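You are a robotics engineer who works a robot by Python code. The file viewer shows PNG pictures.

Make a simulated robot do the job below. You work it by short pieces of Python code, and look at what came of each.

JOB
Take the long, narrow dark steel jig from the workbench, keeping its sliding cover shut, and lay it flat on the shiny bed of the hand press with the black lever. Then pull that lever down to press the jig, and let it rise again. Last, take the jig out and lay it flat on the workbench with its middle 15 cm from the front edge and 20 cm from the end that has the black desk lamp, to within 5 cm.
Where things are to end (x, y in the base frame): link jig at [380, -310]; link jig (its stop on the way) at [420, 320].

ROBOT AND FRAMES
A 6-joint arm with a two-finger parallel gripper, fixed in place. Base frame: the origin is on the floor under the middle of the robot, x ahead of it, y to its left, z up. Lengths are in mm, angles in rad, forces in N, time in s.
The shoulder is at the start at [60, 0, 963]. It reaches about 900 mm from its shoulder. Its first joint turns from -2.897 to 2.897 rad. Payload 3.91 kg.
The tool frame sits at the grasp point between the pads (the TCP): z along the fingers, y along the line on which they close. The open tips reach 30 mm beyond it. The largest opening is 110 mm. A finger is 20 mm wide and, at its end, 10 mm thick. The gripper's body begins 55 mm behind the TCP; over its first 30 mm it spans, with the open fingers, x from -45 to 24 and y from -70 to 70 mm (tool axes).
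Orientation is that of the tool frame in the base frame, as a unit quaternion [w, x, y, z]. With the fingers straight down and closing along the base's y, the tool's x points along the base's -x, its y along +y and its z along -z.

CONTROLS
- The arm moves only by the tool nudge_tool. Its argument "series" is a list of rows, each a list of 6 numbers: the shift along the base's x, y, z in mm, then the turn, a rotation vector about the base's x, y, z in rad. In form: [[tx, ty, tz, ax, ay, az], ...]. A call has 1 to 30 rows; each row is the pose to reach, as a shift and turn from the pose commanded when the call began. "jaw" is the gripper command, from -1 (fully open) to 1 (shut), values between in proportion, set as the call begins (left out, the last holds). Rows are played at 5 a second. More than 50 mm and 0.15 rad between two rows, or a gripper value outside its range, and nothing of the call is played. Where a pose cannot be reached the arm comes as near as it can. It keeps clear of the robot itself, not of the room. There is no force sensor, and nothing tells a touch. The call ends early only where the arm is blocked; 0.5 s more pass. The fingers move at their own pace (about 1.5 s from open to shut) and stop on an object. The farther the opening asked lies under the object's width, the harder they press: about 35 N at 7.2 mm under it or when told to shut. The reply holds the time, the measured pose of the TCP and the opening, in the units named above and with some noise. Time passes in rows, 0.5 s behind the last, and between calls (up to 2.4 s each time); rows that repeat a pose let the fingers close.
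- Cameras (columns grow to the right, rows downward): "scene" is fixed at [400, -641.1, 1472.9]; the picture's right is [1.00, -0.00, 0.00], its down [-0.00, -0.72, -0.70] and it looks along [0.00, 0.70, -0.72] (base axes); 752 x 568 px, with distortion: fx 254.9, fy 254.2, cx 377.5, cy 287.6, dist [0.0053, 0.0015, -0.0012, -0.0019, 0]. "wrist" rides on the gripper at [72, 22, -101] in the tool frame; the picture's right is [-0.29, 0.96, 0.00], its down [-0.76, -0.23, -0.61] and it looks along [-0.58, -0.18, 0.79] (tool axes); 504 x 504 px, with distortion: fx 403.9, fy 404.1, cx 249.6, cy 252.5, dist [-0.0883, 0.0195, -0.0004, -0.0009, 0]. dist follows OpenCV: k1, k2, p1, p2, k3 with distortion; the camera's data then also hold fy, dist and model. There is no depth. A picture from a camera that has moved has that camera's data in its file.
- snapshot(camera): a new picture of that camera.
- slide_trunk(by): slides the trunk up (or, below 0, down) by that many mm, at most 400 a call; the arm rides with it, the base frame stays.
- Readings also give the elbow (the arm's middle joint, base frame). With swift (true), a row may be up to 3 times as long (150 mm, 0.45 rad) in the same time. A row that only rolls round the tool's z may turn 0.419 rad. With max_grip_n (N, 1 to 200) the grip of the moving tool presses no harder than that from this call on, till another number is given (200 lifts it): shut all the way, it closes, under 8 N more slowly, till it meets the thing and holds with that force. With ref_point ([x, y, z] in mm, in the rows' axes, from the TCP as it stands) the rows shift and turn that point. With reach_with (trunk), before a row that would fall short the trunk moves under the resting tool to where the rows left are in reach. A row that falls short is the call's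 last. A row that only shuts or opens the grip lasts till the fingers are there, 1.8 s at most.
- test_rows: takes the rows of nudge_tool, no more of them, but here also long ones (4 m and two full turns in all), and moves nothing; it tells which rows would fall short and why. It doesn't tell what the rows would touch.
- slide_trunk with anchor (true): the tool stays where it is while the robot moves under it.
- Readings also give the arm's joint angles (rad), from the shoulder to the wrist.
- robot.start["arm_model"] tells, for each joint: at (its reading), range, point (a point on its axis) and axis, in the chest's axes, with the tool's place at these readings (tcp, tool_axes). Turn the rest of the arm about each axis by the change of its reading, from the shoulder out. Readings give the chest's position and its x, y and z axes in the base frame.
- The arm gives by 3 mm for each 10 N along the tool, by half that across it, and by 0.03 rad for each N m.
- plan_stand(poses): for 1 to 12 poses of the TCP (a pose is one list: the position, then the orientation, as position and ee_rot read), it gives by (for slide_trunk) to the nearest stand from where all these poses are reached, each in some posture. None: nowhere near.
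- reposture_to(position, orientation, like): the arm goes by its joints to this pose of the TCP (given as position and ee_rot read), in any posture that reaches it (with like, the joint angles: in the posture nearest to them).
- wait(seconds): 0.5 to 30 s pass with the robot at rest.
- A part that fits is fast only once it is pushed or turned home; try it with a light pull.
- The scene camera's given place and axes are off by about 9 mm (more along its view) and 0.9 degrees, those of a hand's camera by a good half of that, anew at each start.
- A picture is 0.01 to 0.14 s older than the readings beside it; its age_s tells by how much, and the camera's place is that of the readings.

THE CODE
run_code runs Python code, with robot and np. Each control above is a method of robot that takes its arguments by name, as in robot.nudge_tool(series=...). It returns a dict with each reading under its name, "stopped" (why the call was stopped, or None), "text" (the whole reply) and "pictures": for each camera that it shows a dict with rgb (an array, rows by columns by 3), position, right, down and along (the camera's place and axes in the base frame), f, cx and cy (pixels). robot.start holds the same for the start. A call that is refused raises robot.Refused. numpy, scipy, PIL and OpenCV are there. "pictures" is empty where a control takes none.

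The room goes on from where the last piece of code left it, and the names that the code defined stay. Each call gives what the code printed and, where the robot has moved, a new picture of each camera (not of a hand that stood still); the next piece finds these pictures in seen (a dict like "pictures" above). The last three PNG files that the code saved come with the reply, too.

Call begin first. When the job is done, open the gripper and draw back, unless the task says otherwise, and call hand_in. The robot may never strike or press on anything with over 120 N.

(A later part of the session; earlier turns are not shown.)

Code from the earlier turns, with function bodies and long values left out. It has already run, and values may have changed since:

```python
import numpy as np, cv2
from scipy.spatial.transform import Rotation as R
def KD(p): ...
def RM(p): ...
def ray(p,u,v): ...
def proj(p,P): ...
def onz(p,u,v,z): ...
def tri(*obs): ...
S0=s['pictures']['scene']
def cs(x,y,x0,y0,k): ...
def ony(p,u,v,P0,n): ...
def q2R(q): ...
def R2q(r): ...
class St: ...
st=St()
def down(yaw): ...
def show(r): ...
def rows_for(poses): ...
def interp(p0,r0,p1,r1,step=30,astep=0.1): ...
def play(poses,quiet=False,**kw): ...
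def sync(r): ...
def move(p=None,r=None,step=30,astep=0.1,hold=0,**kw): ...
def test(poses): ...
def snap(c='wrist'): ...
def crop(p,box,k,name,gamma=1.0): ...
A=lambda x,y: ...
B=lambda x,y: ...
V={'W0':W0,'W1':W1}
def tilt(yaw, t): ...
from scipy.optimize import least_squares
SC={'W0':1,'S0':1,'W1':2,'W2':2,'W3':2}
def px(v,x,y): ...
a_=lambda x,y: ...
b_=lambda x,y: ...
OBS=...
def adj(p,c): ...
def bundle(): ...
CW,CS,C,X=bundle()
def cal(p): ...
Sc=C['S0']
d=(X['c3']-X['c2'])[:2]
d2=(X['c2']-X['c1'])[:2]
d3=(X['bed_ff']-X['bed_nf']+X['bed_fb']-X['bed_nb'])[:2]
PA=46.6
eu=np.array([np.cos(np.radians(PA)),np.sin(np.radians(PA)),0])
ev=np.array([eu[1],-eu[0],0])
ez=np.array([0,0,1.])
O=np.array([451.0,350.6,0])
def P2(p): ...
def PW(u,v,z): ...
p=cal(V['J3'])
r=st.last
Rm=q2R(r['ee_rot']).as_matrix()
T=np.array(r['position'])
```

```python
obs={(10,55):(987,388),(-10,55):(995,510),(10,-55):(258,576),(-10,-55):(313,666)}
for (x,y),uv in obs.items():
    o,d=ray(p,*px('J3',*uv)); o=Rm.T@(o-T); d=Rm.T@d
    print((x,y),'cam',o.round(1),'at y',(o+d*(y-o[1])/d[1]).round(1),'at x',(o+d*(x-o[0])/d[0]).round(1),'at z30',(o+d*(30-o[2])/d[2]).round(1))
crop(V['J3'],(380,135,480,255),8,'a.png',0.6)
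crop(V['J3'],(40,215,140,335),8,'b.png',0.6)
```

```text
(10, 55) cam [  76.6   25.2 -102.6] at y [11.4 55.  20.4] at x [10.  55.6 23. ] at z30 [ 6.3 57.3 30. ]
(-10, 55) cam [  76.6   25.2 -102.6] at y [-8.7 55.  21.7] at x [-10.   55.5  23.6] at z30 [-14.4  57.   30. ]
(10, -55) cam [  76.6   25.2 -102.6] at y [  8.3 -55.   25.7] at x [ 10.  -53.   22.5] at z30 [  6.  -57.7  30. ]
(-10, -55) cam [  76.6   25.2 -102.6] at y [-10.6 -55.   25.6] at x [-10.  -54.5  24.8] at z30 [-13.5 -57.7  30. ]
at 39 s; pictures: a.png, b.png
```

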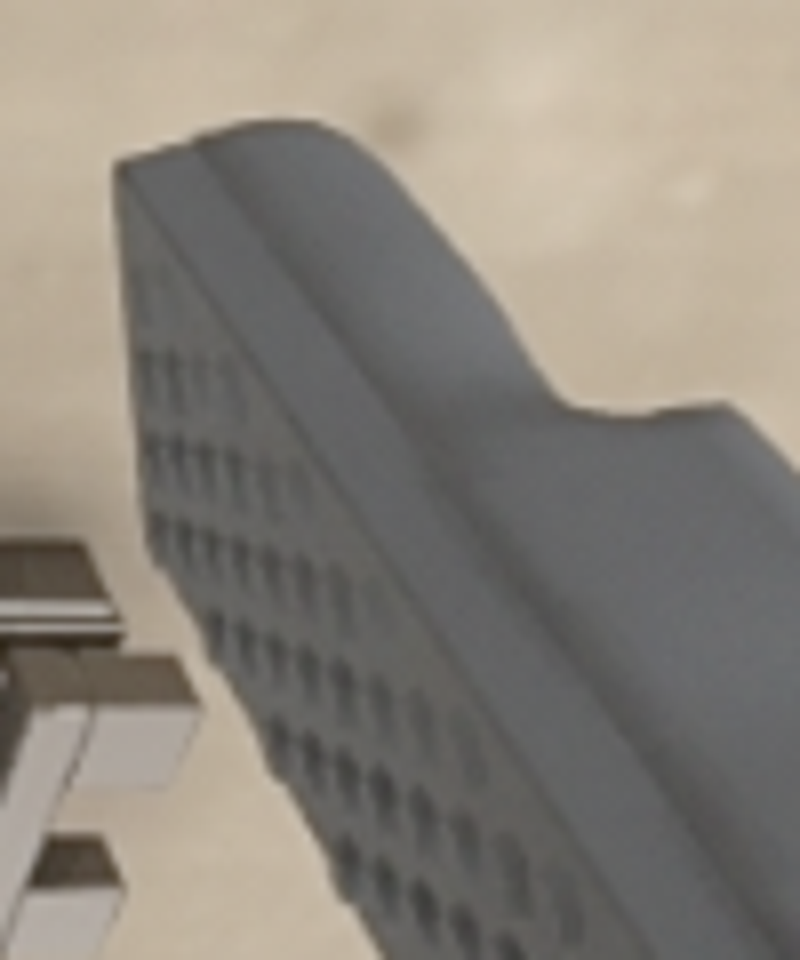

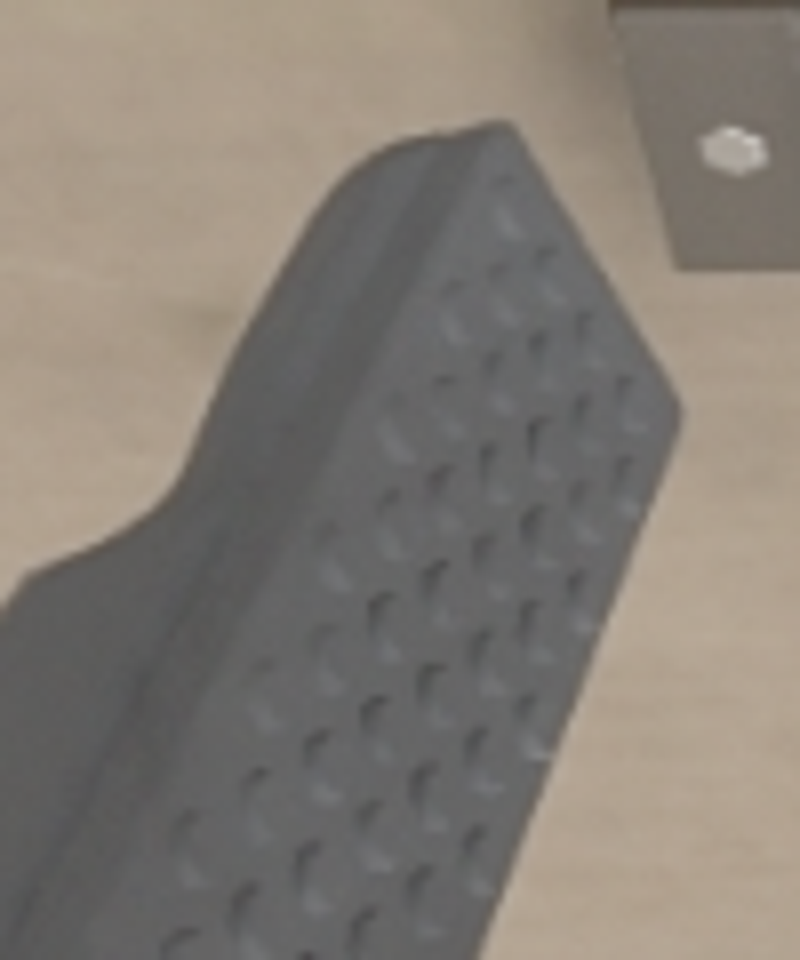

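```python
JA=43.4; jd=np.array([np.cos(np.radians(JA)),np.sin(np.radians(JA)),0]); jn=np.array([-jd[1],jd[0],0])
J0=np.array([358.7,-284.2,0])
TL=20
G=J0+16.5*jd
def jaw(w): return 1-w/55
move(G+[0,0,880],tilt(JA,TL),jaw=jaw(64))
move(G+[0,0,800],step=15,hold=1)
V['J4']=snap()
for z in [792,789,787,785,783]:
    r=move(G+[0,0,z],hold=1,quiet=True); print(z,r['position'],np.round(r['position'][2]-z,1),r['width'])
```

```text
t 42.1 pos [368.6, -271.7, 878.9] q [0.163, -0.366, 0.914, 0.064] w 63.7 J [0.895, 0.529, 0.0, 1.67, 0.415, 1.014, -1.892] elb [157.7, -121.4, 1293.5] trunk [-403.0, 187.0]  
   err [-2.088  1.163 -1.1  ] [ 0.    -0.004  0.004]
t 43.6 pos [369.8, -274.1, 799.6] q [0.162, -0.364, 0.915, 0.064] w 63.7 J [0.897, 0.696, 0.0, 1.716, 0.487, 0.822, -2.009] elb [190.5, -161.9, 1263.9] trunk [-403.0, 187.0]  
   err [-0.888 -1.237 -0.4  ] [ 0.    -0.001 -0.   ]
792 [368.1, -273.0, 792.3] 0.3 63.7
789 [369.0, -274.6, 789.0] 0.0 63.7
787 [368.3, -272.3, 786.9] -0.1 63.7
785 [369.4, -274.1, 785.7] 0.7 63.7
783 [369.8, -274.3, 783.4] 0.4 63.7
at 46 s; pictures: scene, wrist
```

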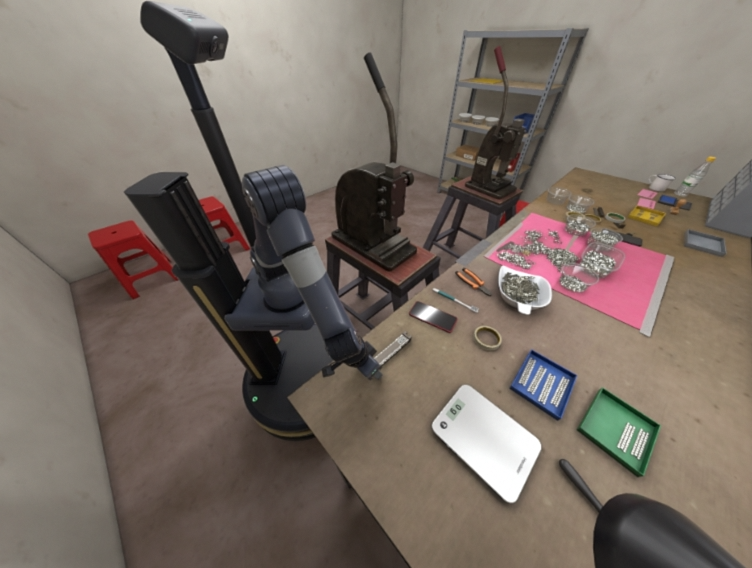

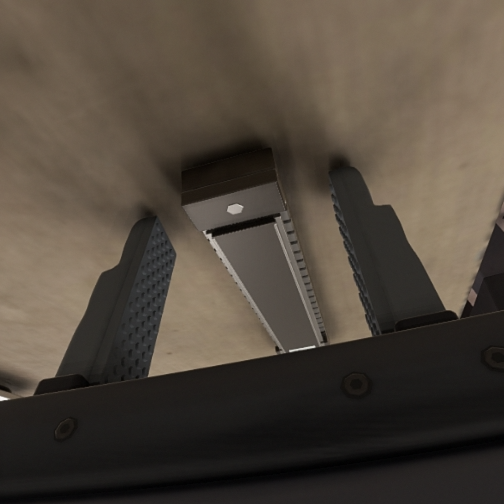

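```python
V['J5']=snap()
for z in [781.5,780,778.5,777]:
    r=move(G+[0,0,z],hold=1,quiet=True); print(z,r['position'],np.round(r['position'][2]-z,1),r['ee_rot'])
    if r['position'][2]-z>2: break
crop(V['J4'],(100,50,450,370),3,'a.png',0.6)
crop(V['J5'],(100,50,450,370),3,'b.png',0.6)
for v in('J4','J5'): print(v,[(n,((proj(cal(V[v]),X[n])[0]-[100,50]+.5)*3).round()) for n in('pin','jtnf','jtnb','jbnf')])
```

```text
781.5 [369.6, -272.5, 782.8] 1.3 [0.162, -0.365, 0.914, 0.064]
780 [369.7, -272.4, 782.4] 2.4 [0.161, -0.366, 0.914, 0.065]
J4 [('pin', array([388., 376.])), ('jtnf', array([501., 293.])), ('jtnb', array([243., 366.])), ('jbnf', array([486., 205.]))]
J5 [('pin', array([410., 497.])), ('jtnf', array([535., 415.])), ('jtnb', array([254., 488.])), ('jbnf', array([517., 311.]))]
at 48 s; pictures: scene, wrist, a.png, b.png
```

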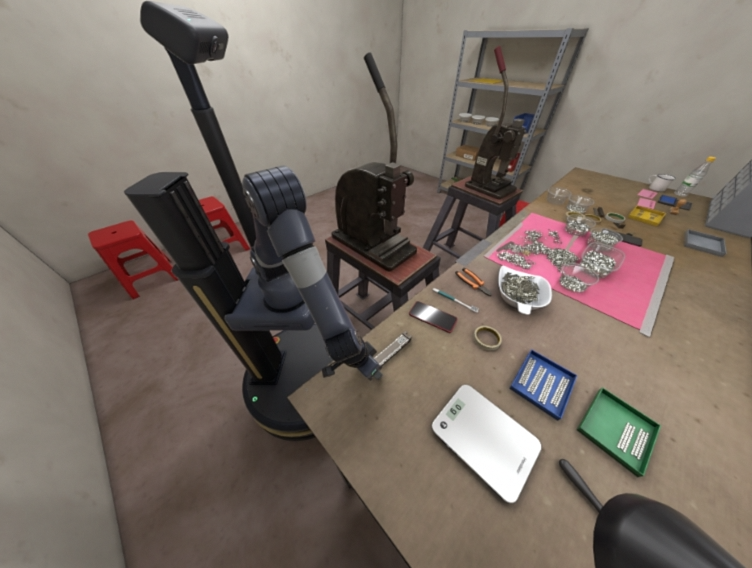

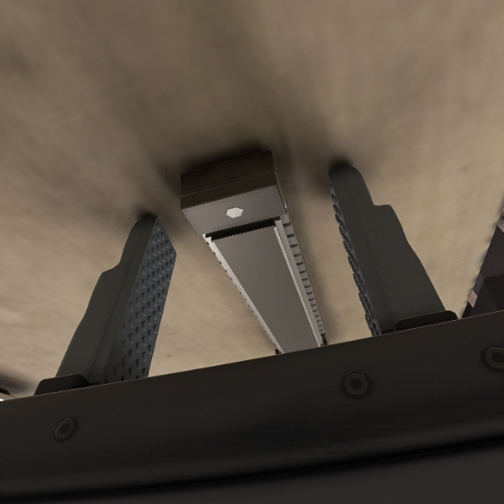

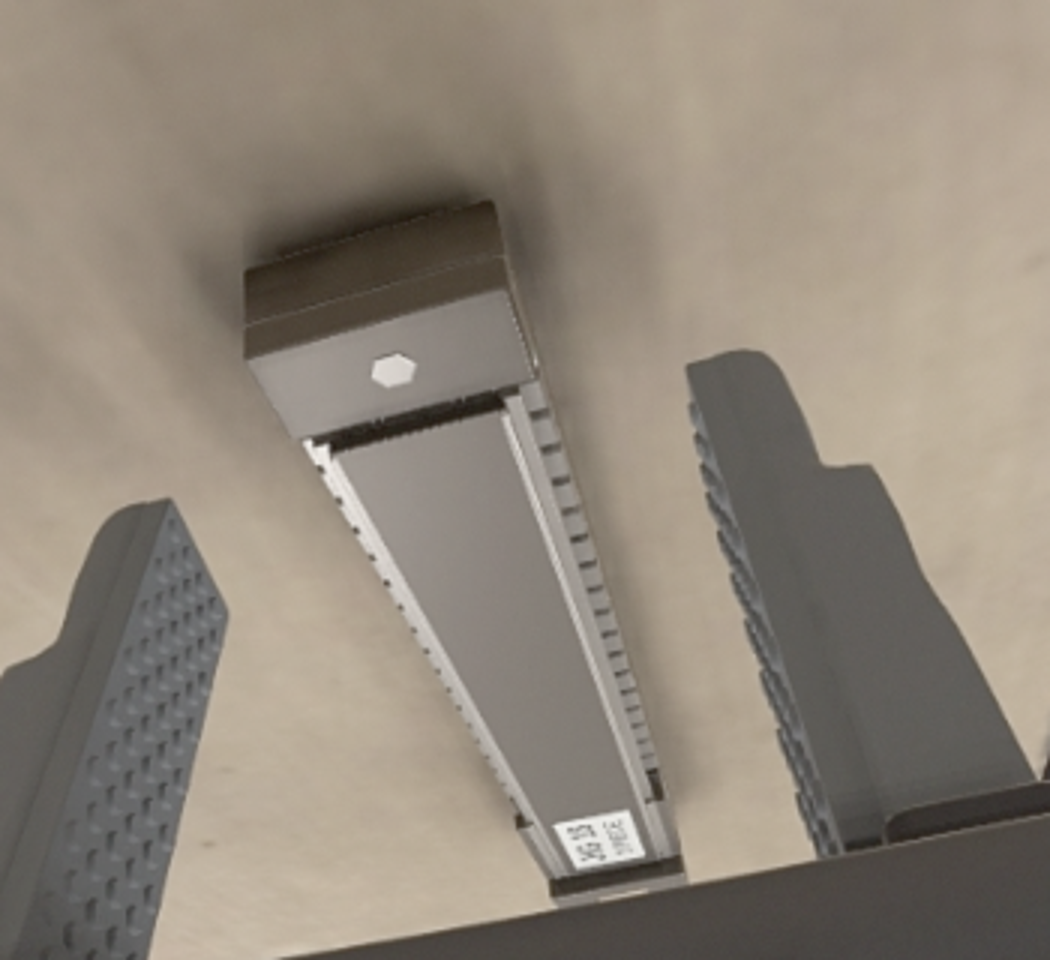

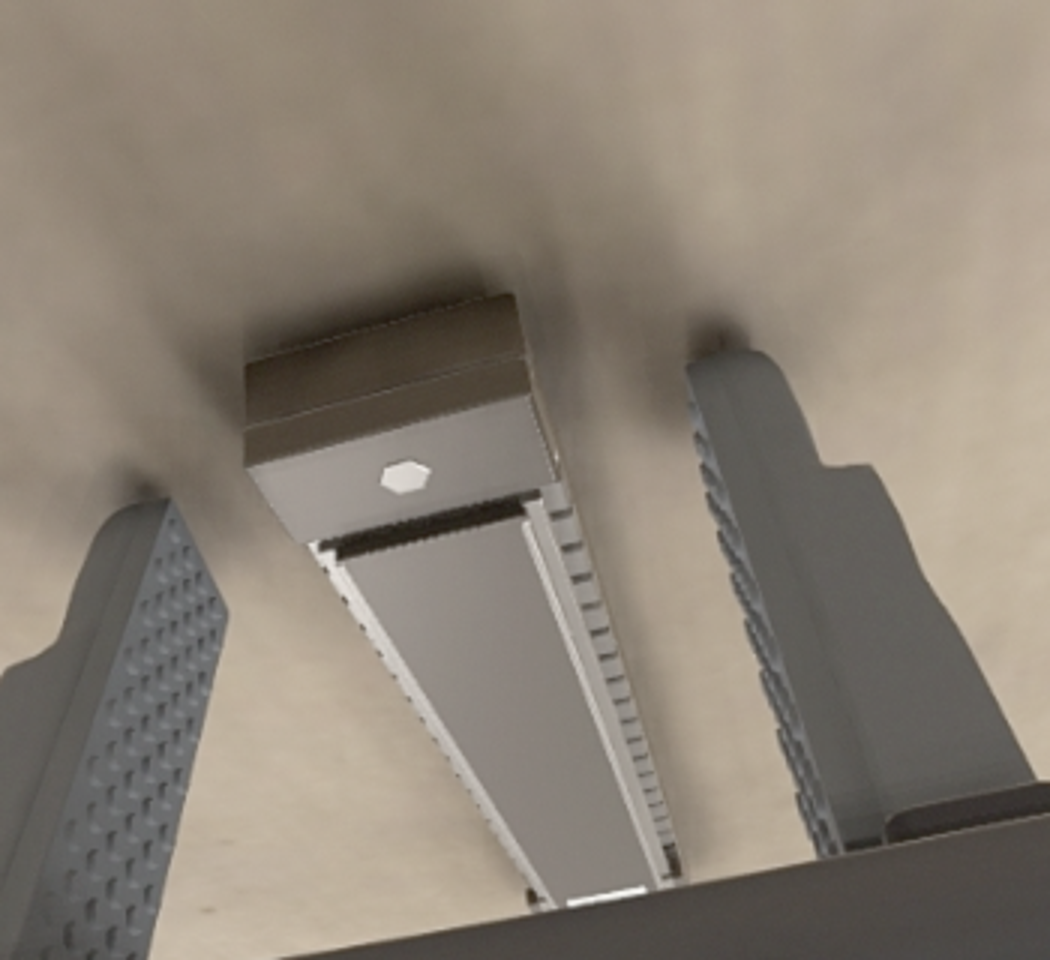

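```python
G=G+0.7*jn*0
move(G+[0,0,783.5],hold=1)
r=move(hold=1,jaw=1.0)
r=move(hold=2); ZG=r['position'][2]; RG=r
V['G0']=snap()
r=move(G+[0,0,803],step=4,hold=2)
V['G1']=snap(); V['S1']=snap('scene')
crop(V['G0'],(100,50,450,370),3,'a.png',0.6)
crop(V['G1'],(100,50,450,370),3,'b.png',0.6)
crop(V['S1'],(330,310,430,400),9,'c.png',0.7)
```

```text
t 48.3 pos [369.2, -272.9, 783.4] q [0.162, -0.365, 0.914, 0.063] w 63.7 J [0.894, 0.735, 0.0, 1.721, 0.506, 0.782, -2.033] elb [199.3, -173.0, 1252.4] trunk [-403.0, 187.0]  
   err [-1.488 -0.037 -0.1  ] [-0.002 -0.003  0.002]
t 49.5 pos [369.0, -273.4, 783.4] q [0.162, -0.364, 0.915, 0.064] w 31.9 J [0.895, 0.735, 0.0, 1.719, 0.506, 0.784, -2.032] elb [199.3, -173.0, 1252.4] trunk [-403.0, 187.0]  
   err [-1.688 -0.537 -0.1  ] [ 0.    -0.001 -0.   ]
t 50.2 pos [369.0, -273.4, 783.4] q [0.162, -0.364, 0.915, 0.064] w 31.9 J [0.895, 0.735, 0.0, 1.719, 0.506, 0.784, -2.032] elb [199.3, -173.0, 1252.4] trunk [-403.0, 187.0]  
   err [-1.688 -0.537 -0.1  ] [ 0.    -0.001 -0.   ]
t 52.1 pos [368.3, -273.4, 802.1] q [0.163, -0.365, 0.914, 0.066] w 31.9 J [0.897, 0.689, 0.0, 1.714, 0.489, 0.831, -2.007] elb [189.8, -161.0, 1262.5] trunk [-403.0, 187.0]  
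   err [-2.388 -0.537 -0.9  ] [ 0.004 -0.002  0.003]
at 52 s; pictures: scene, wrist, a.png, b.png, c.png
```

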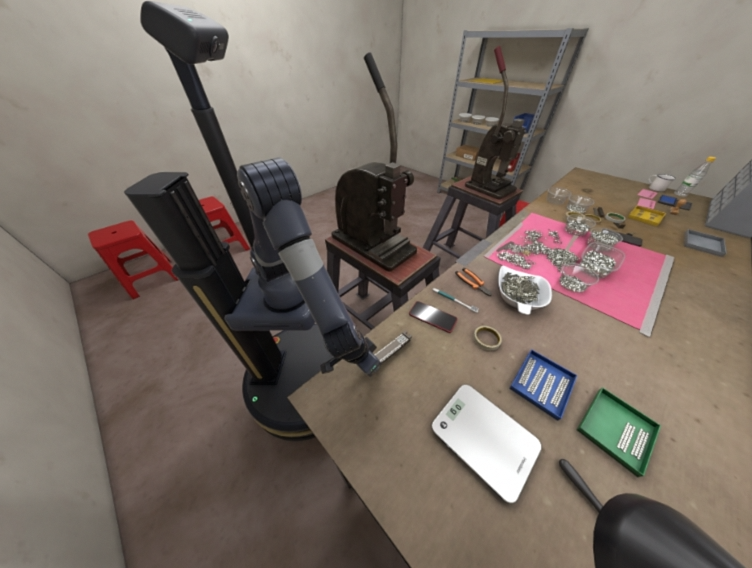

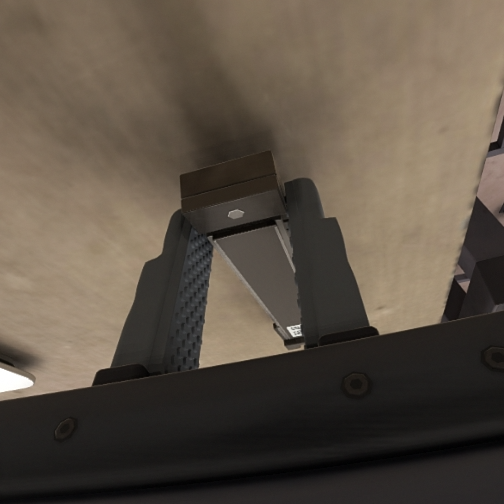

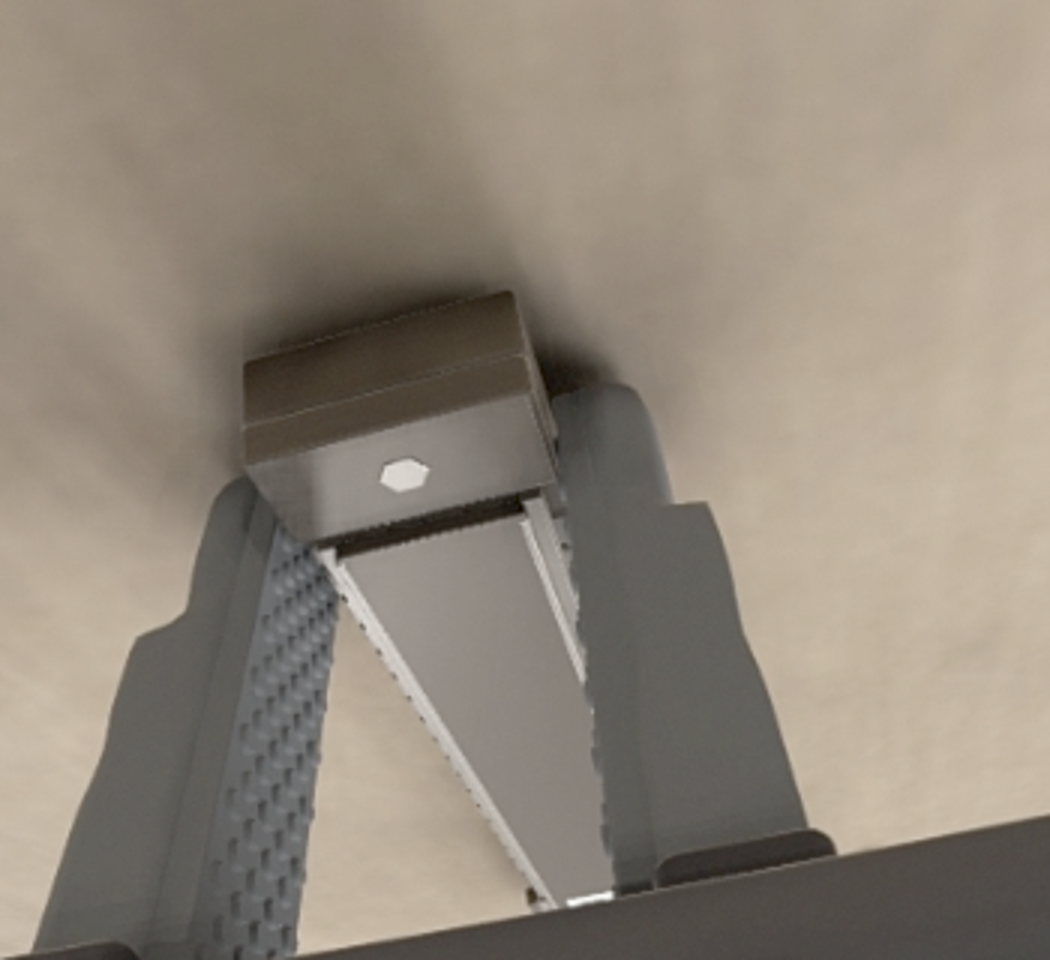

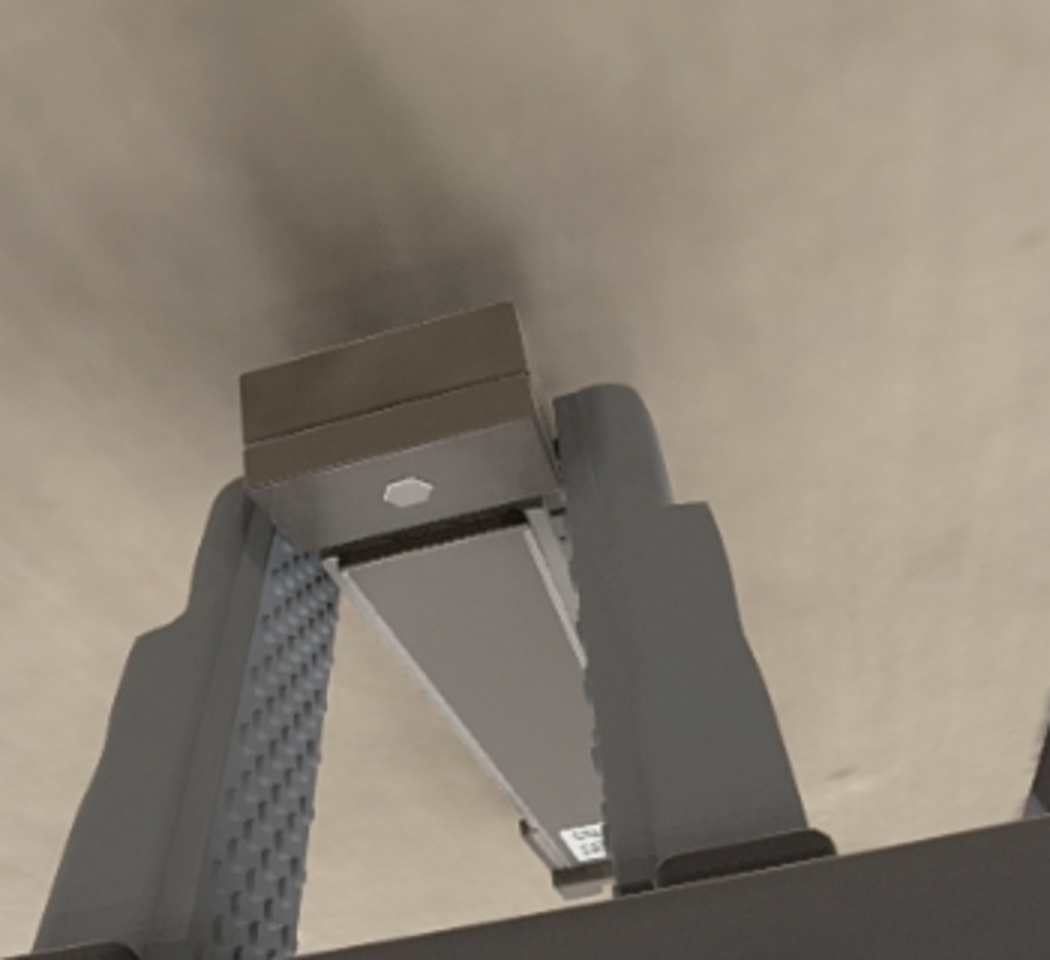

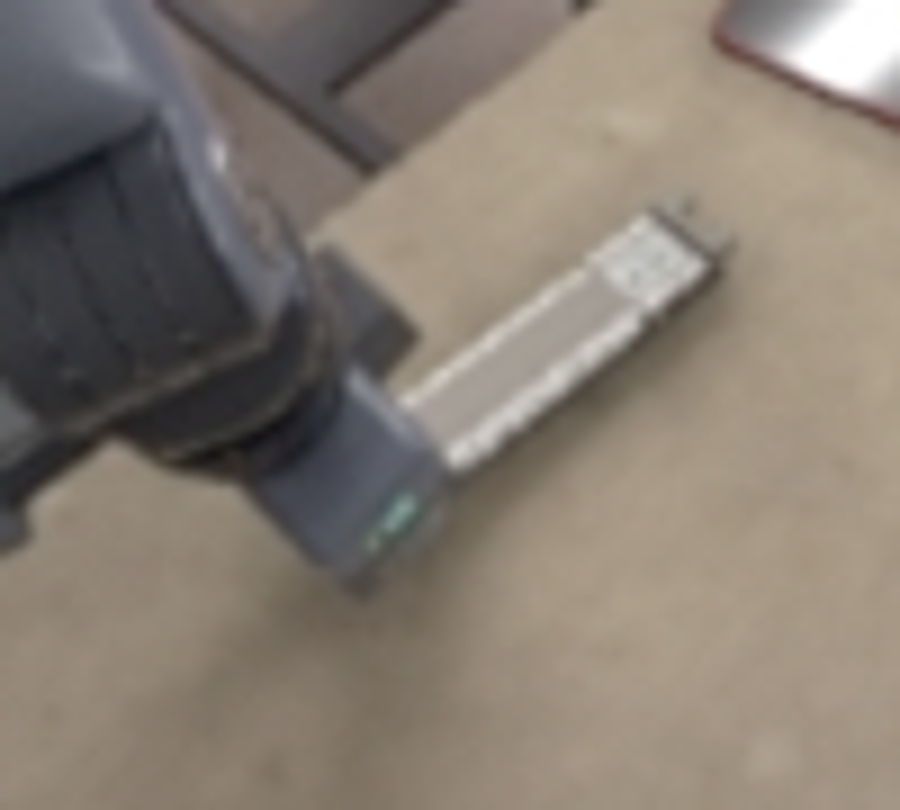

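```python
move(G+[0,0,783.5],step=4,hold=1)
move(hold=1,jaw=jaw(56))
move(G+[0,0,795],hold=0)
G2=J0+61*jd
move(G2+[0,0,795],step=15)
move(G2+[0,0,783.3],step=5,hold=1)
move(hold=1,jaw=1.0); r=move(hold=2); RG=r
V['G2']=snap()
r=move(G2+[0,0,803],step=4,hold=2)
V['G3']=snap(); robot.wait(seconds=3); V['G4']=snap()
crop(V['G2'],(100,0,450,370),3,'a.png',0.6)
crop(V['G3'],(100,0,450,370),3,'b.png',0.6)
crop(V['G4'],(100,0,450,370),3,'c.png',0.6)
```

```text
t 53.4 pos [368.3, -273.4, 784.5] q [0.17, -0.364, 0.913, 0.068] w 31.9 J [0.904, 0.735, 0.0, 1.717, 0.525, 0.796, -2.053] elb [196.0, -174.8, 1255.6] trunk [-403.0, 187.0]  
   err [-2.388 -0.537  1.   ] [ 0.014 -0.014  0.001]
t 54.3 pos [369.7, -272.8, 783.6] q [0.16, -0.364, 0.916, 0.063] w 56.0 J [0.892, 0.733, 0.0, 1.719, 0.501, 0.782, -2.025] elb [201.9, -173.2, 1258.1] trunk [-403.0, 187.0]  
   err [-0.988  0.063  0.1  ] [-0.003  0.002 -0.001]
t 54.9 pos [369.9, -273.4, 794.8] q [0.16, -0.364, 0.916, 0.063] w 56.0 J [0.892, 0.707, 0.0, 1.717, 0.487, 0.808, -2.005] elb [192.2, -164.1, 1262.2] trunk [-403.0, 187.0]  
   err [-0.788 -0.537 -0.2  ] [-0.003  0.002 -0.001]
t 55.9 pos [402.2, -241.6, 794.9] q [0.16, -0.364, 0.916, 0.063] w 56.0 J [0.784, 0.705, 0.0, 1.721, 0.506, 0.771, -1.918] elb [209.3, -150.3, 1260.0] trunk [-403.0, 187.0]  
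   err [-0.821  0.688 -0.1  ] [-0.003  0.002 -0.001]
t 56.8 pos [402.2, -243.0, 784.5] q [0.16, -0.364, 0.916, 0.063] w 56.0 J [0.784, 0.733, 0.0, 1.721, 0.524, 0.747, -1.939] elb [217.2, -155.8, 1255.0] trunk [-403.0, 187.0]  
   err [-0.821 -0.712  1.2  ] [-0.003  0.002 -0.001]
t 57.8 pos [401.4, -243.2, 784.7] q [0.159, -0.364, 0.916, 0.064] w 32.0 J [0.784, 0.733, 0.0, 1.723, 0.522, 0.747, -1.939] elb [215.0, -155.9, 1258.5] trunk [-403.0, 187.0]  
   err [-1.621 -0.912  1.4  ] [-0.002  0.004 -0.001]
t 58.5 pos [401.5, -243.2, 784.7] q [0.159, -0.364, 0.916, 0.064] w 32.0 J [0.784, 0.733, 0.0, 1.723, 0.522, 0.747, -1.939] elb [215.0, -155.9, 1258.5] trunk [-403.0, 187.0]  
   err [-1.521 -0.912  1.4  ] [-0.002  0.004 -0.001]
t 60.3 pos [401.6, -243.3, 803.2] q [0.16, -0.363, 0.915, 0.066] w 32.0 J [0.785, 0.688, 0.0, 1.716, 0.496, 0.798, -1.902] elb [204.9, -148.8, 1263.1] trunk [-403.0, 187.0]  
   err [-1.421 -1.012  0.2  ] [ 0.003  0.004 -0.001]
at 63 s; pictures: scene, wrist, a.png, b.png, c.png
```

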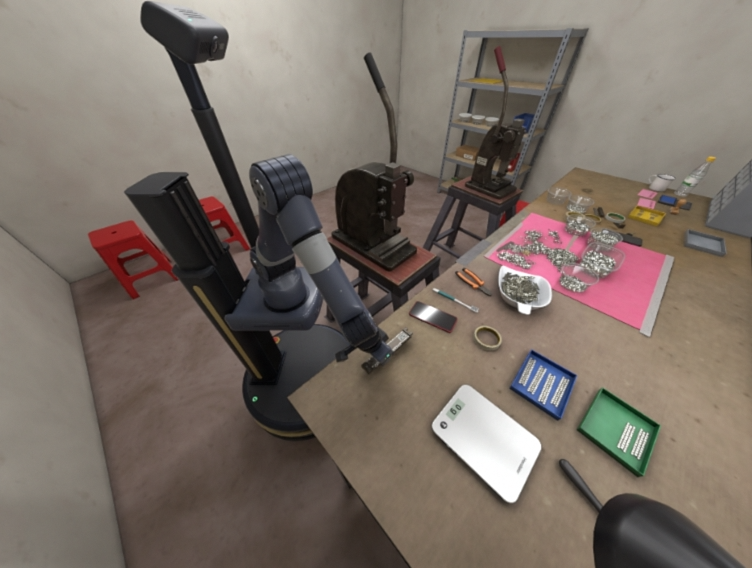

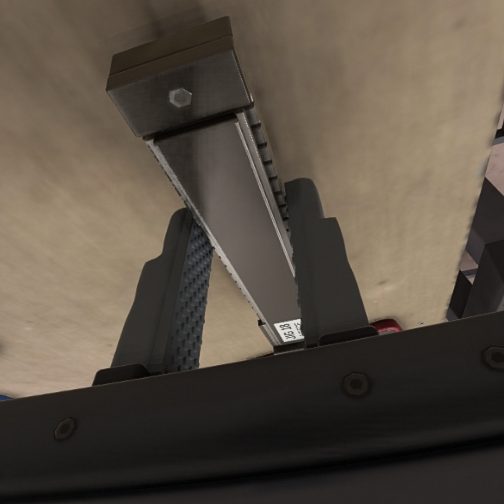

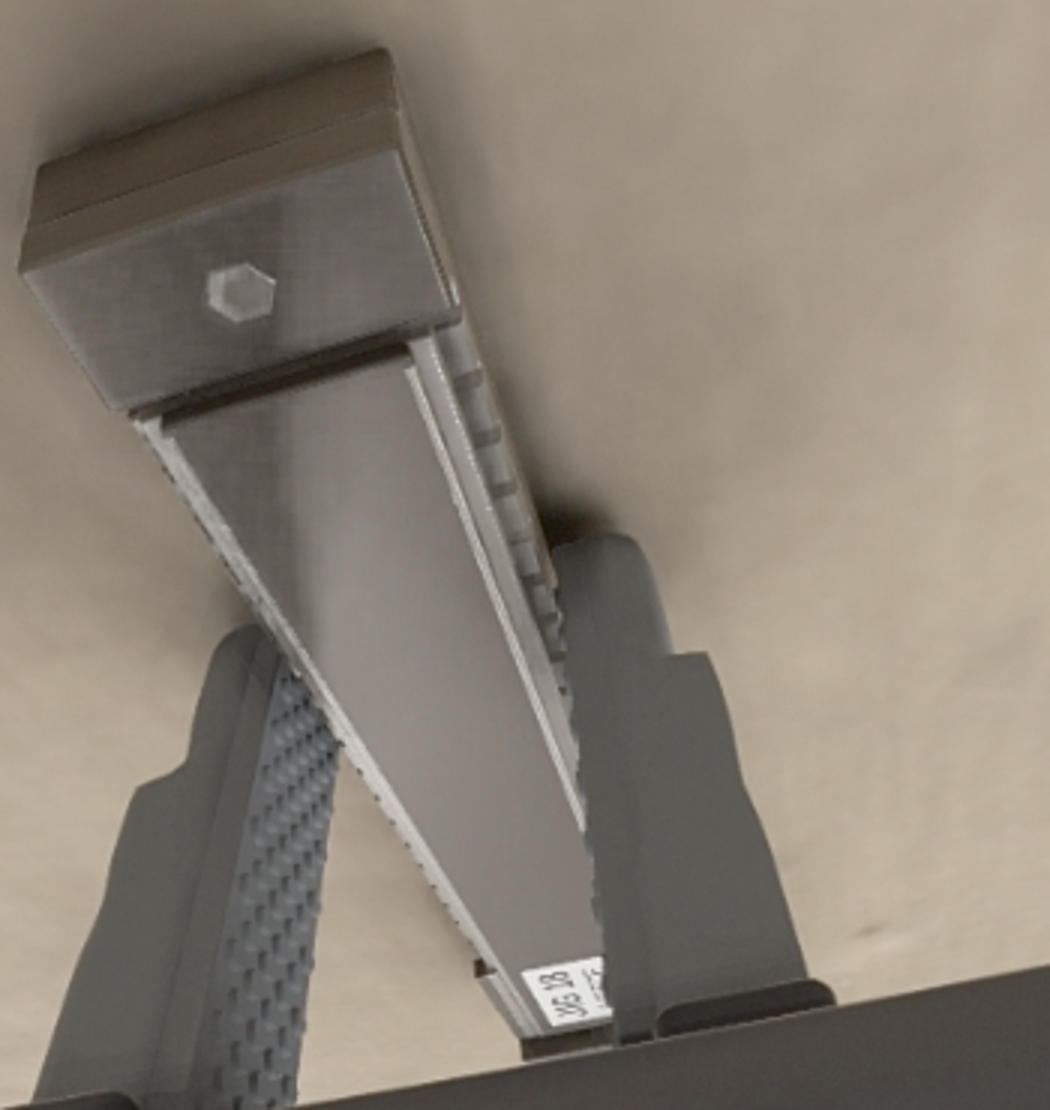

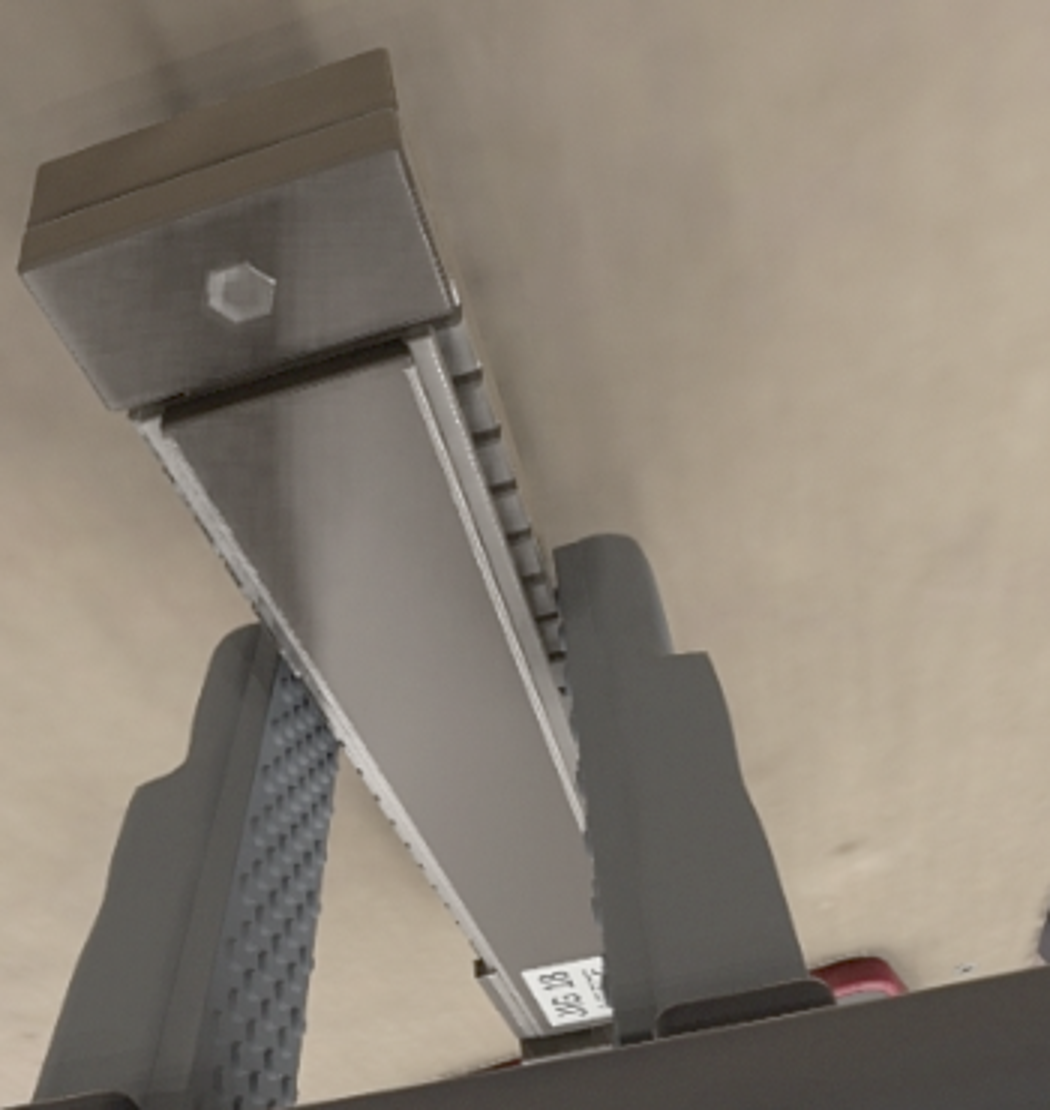

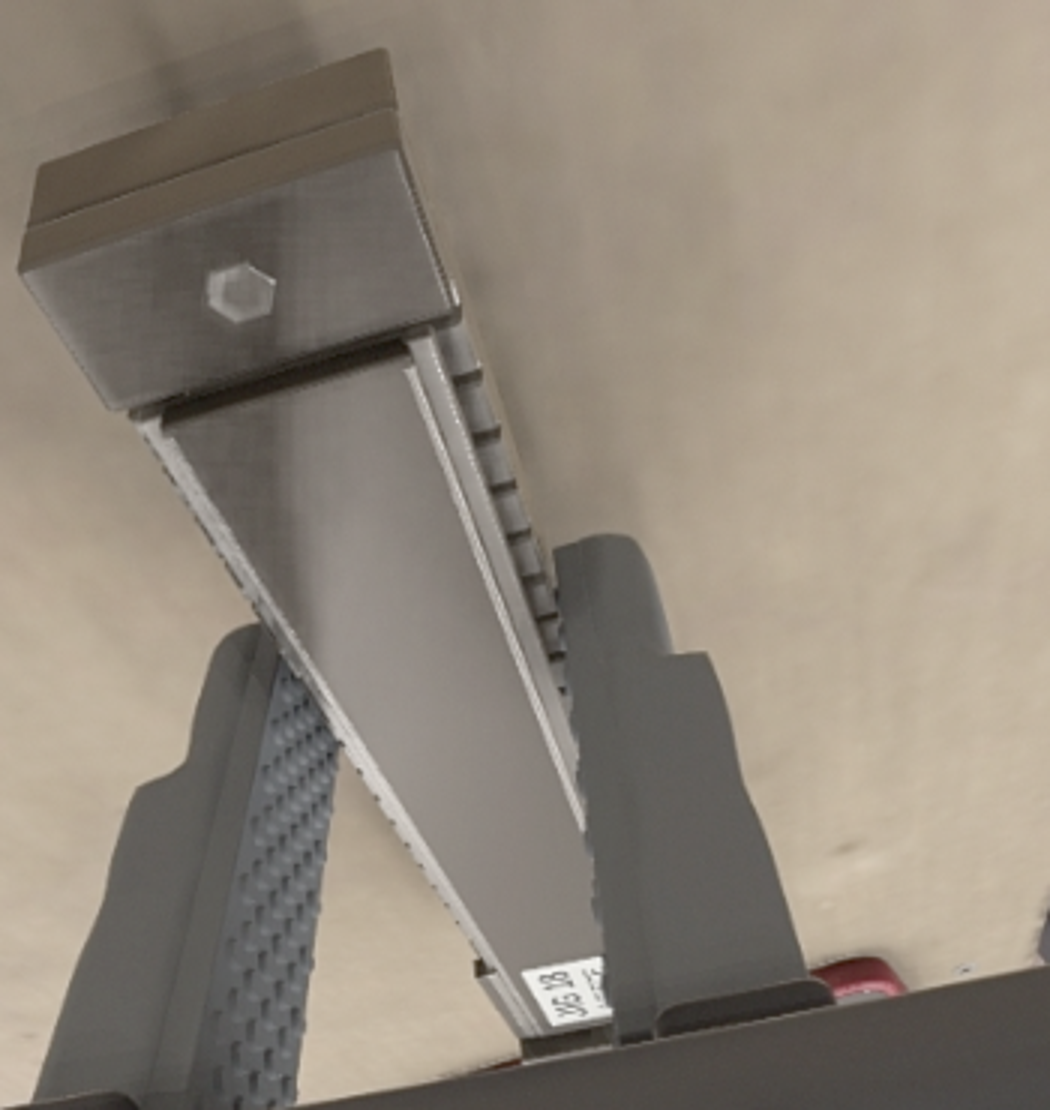

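```python
for v in('J4','J5'): SC[v]=1
c3=lambda x,y:cs(x,y,100,50,3)
OBS['pin'].update(J4=c3(393,370),J5=c3(405,476))
OBS['jtnf'].update(J4=c3(506,289),J5=c3(529,395))
OBS['jtnb'].update(J4=c3(245,360),J5=c3(247,468))
OBS['jbnf'].update(J4=c3(492,200),J5=c3(513,293))
OBS['L1'].update(J4=c3(629,810)); OBS['L2'].update(J4=c3(555,824))
OBS['L3'].update(J4=c3(645,856)); OBS['L4'].update(J4=c3(577,870))
CW,CS,C,X=bundle(); Sc=C['S0']
print(CW,CS)
for n in X:
    if n[:3] in('bed','fen','pun','ram','h_b','h_t','sha','ss_','hea') or n in('c1','c2','c3'): print(n,P2(X[n]).round(1))
for n in ('pin','jtnf','jtnb','jbnf','L1','L4','fork_b','spa','spb','nail'): print(n,X[n].round(1))
```

```text
[ 1.051 -4.546 -3.916  0.001  0.002 -0.01 ] [ 1.055  1.693 -7.367  0.02  -0.008 -0.002]
c2 [-137.   169.9  719.7]
c3 [151.8 170.7 719.7]
c1 [-136.6 -329.7  719.4]
bed_nf [-98.5  41.7 773.1]
bed_nb [-99.1 -41.6 772.9]
bed_ff [100.8  39.9 771.3]
bed_fb [ 99.5 -41.9 772.9]
bed_bot_nf [-98.7  40.6 752.3]
fence_top_nb [-98.7  21.3 780.8]
fence_top_ff [101.   26.7 780.8]
pun_bnf [-61.4   9.9 821.3]
pun_tnf [-61.9  11.8 843.3]
pun_tnb [-60.9 -10.3 842.7]
pun_bff [ 61.1  11.9 822.8]
pun_tff [ 62.   10.7 843.4]
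ram_nf [ -22.    20.8 1134.3]
ram_nb [ -19.9  -19.1 1134.2]
ram_ff [  19.5   19.2 1133.2]
ram_fb [  20.6  -20.3 1133.3]
h_base [  79.  -134.2 1338. ]
h_tip [  79.8 -203.1 1427.7]
shaft [ -59.2  -71.8 1035.1]
ss_l [-70.1  -2.4 955.9]
ss_m [ -72.8   -0.2 1006.7]
ss_t [ -72.3   -0.8 1056.3]
head_bnf [-45.6  34.1 928.8]
pin [ 363.8 -279.7  768.3]
jtnf [ 348.  -273.3  767.9]
jtnb [ 369.1 -295.9  768. ]
jbnf [ 347.7 -273.4  752.9]
L1 [ 457.9 -179.9  771.1]
L4 [ 489.6 -172.2  771.1]
fork_b [ 510.5 -162.8  774. ]
spa [ 540.  -243.2  752.5]
spb [ 394.5 -409.7  753. ]
nail [509.5 -14.5 750.1]
at 63 s; pictures: none, as the robot has not moved
```

```python
Rp=tilt(PA,TL)
p1=G2+[0,0,860]; p2=PW(-200,90,860); p3=PW(-200,0,826)
ps=interp(st.p,st.r,p1,st.r,60)+interp(p1,st.r,p2,Rp,60)+interp(p2,Rp,p3,Rp,60)+interp(p3,Rp,PW(-119,0,803),Rp,60)
t=test(ps)
if 'every' in t['text']:
    move(p1,step=8)
    def smooth(p,r,vmax=18):
        n=int(np.ceil(np.linalg.norm(p-st.p)*1.5/vmax)); rv=(r*st.r.inv()).as_rotvec()
        n=max(n,int(np.ceil(np.linalg.norm(rv)*1.5/0.08)),1)
        ts=[(i/n)**2*(3-2*i/n) for i in range(1,n+1)]
        return [(st.p+(p-st.p)*t,R.from_rotvec(rv*t)*st.r) for t in ts]
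    play(smooth(p2,Rp,24))
    play(smooth(PW(-200,0,840),Rp,14))
    V['P1']=snap(); crop(V['P1'],(0,0,504,400),2.5,'a.png',0.6)
```

```text
every row is in reach
t 65.4 pos [401.5, -242.4, 860.8] q [0.159, -0.364, 0.916, 0.066] w 32.0 J [0.785, 0.564, 0.0, 1.688, 0.436, 0.932, -1.813] elb [181.0, -119.1, 1290.1] trunk [-403.0, 187.0]  
   err [-1.521 -0.112  0.8  ] [ 0.001  0.006 -0.   ]
t 70.8 pos [377.3, 144.2, 859.5] q [0.161, -0.388, 0.905, 0.067] w 32.0 J [-0.333, 0.302, 0.0, 2.103, 0.368, 0.447, -0.787] elb [134.7, 27.7, 1317.6] trunk [-403.0, 187.0]  
   err [-1.674  0.753 -0.5  ] [-0.001 -0.004 -0.004]
t 73.0 pos [312.3, 206.3, 839.9] q [0.158, -0.388, 0.905, 0.068] w 32.0 J [-0.648, 0.304, 0.0, 2.203, 0.195, 0.297, -0.34] elb [123.7, 49.4, 1320.7] trunk [-403.0, 187.0]  
   err [-1.282  1.015 -0.1  ] [-0.002  0.003 -0.003]
at 73 s; pictures: scene, wrist, a.png
```

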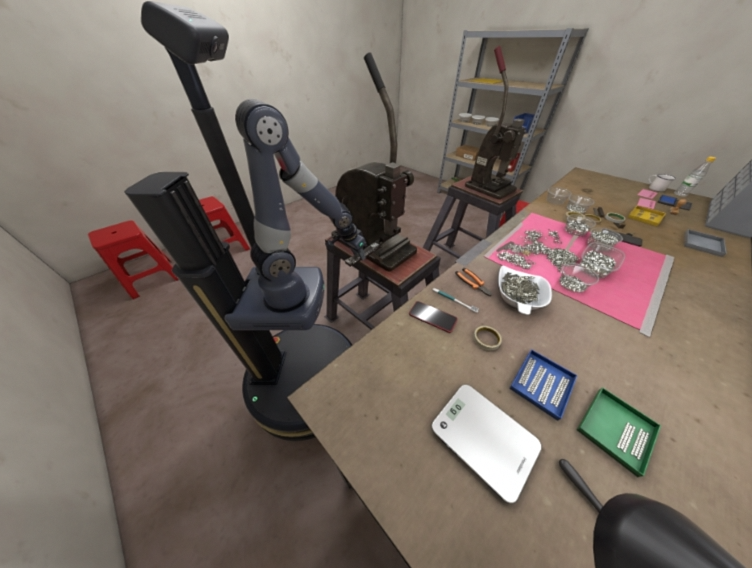

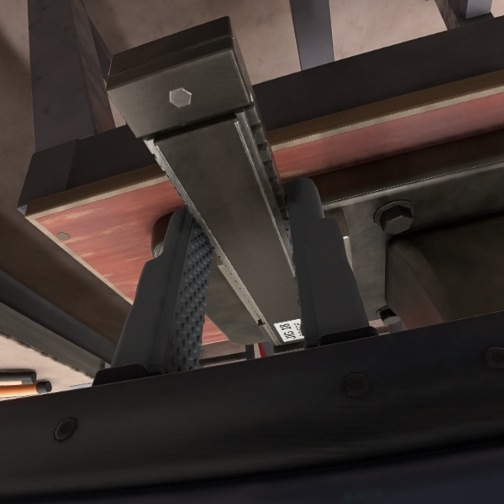

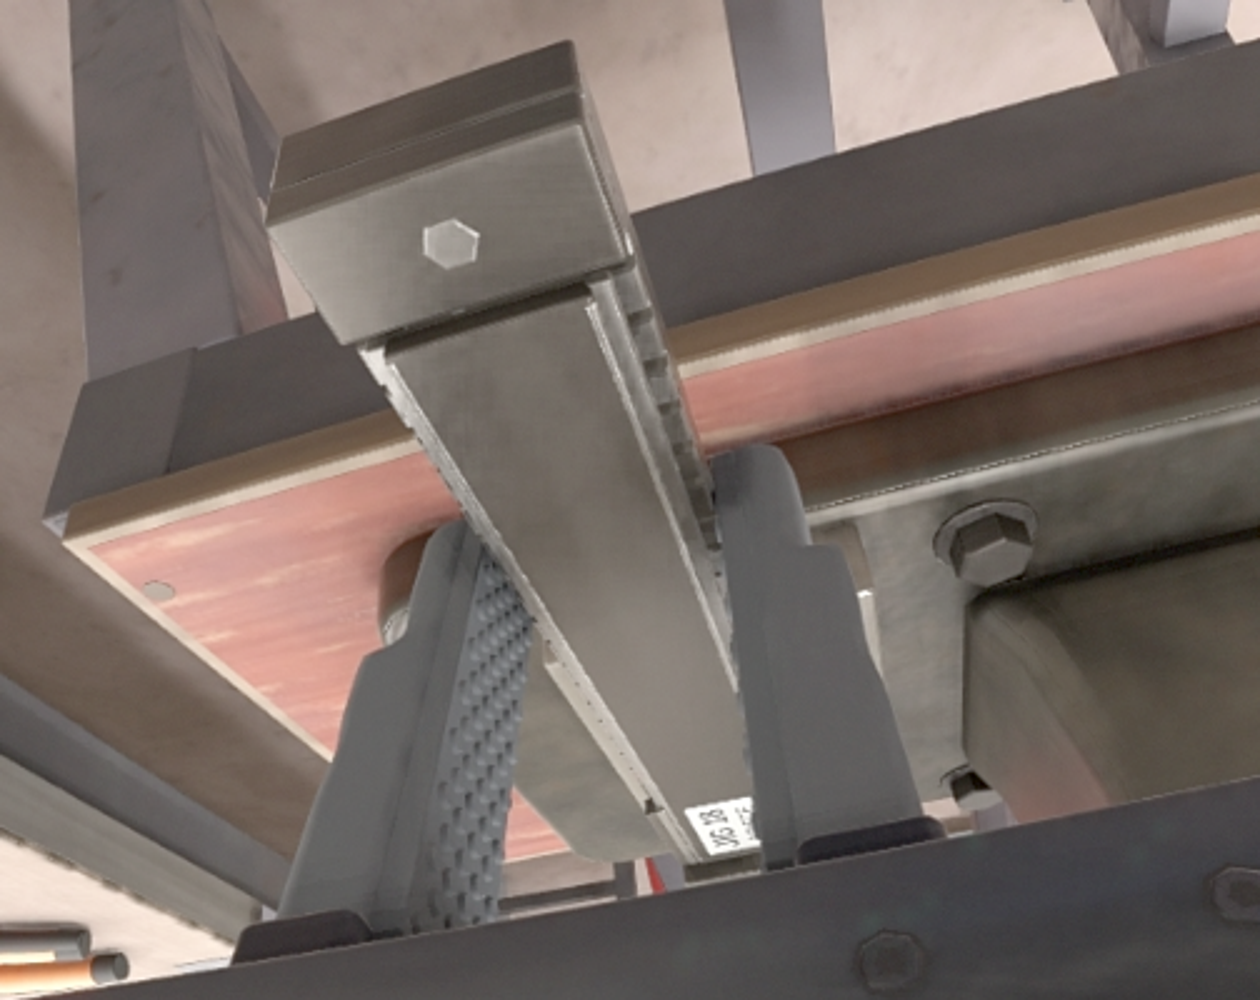

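```python
for n in('bed_nf','bed_nb','c2','dot'): print(n,((proj(cal(V['P1']),X[n])[0]+.5)*2.5-.5).round())
play(smooth(PW(-200,0.5,820),Rp,8))
play(smooth(PW(-119,0.5,820),Rp,10))
print(P2(st.last['position']))
V['P2']=snap(); crop(V['P2'],(0,0,504,400),2.5,'a.png',0.6)
crop(snap('scene'),(320,160,440,290),8,'b.png',0.6)
```

```text
bed_nf [546. 666.]
bed_nb [872. 588.]
c2 [ 64. 537.]
dot [159. 588.]
t 74.4 pos [312.6, 204.9, 820.0] q [0.158, -0.388, 0.905, 0.068] w 32.0 J [-0.646, 0.374, 0.0, 2.218, 0.274, 0.215, -0.424] elb [142.7, 59.5, 1315.5] trunk [-403.0, 187.0]  
   err [-1.346 -0.042  0.   ] [-0.002  0.003 -0.003]
t 77.2 pos [367.3, 263.3, 821.3] q [0.158, -0.388, 0.905, 0.068] w 32.0 J [-0.686, 0.513, 0.0, 1.967, 0.138, 0.319, -0.246] elb [178.9, 97.4, 1296.1] trunk [-403.0, 187.0]  
   err [-2.3   -0.494  1.3  ] [-0.002  0.003 -0.003]
[-120.939   -0.832  821.3  ]
at 77 s; pictures: scene, wrist, a.png, b.png
```

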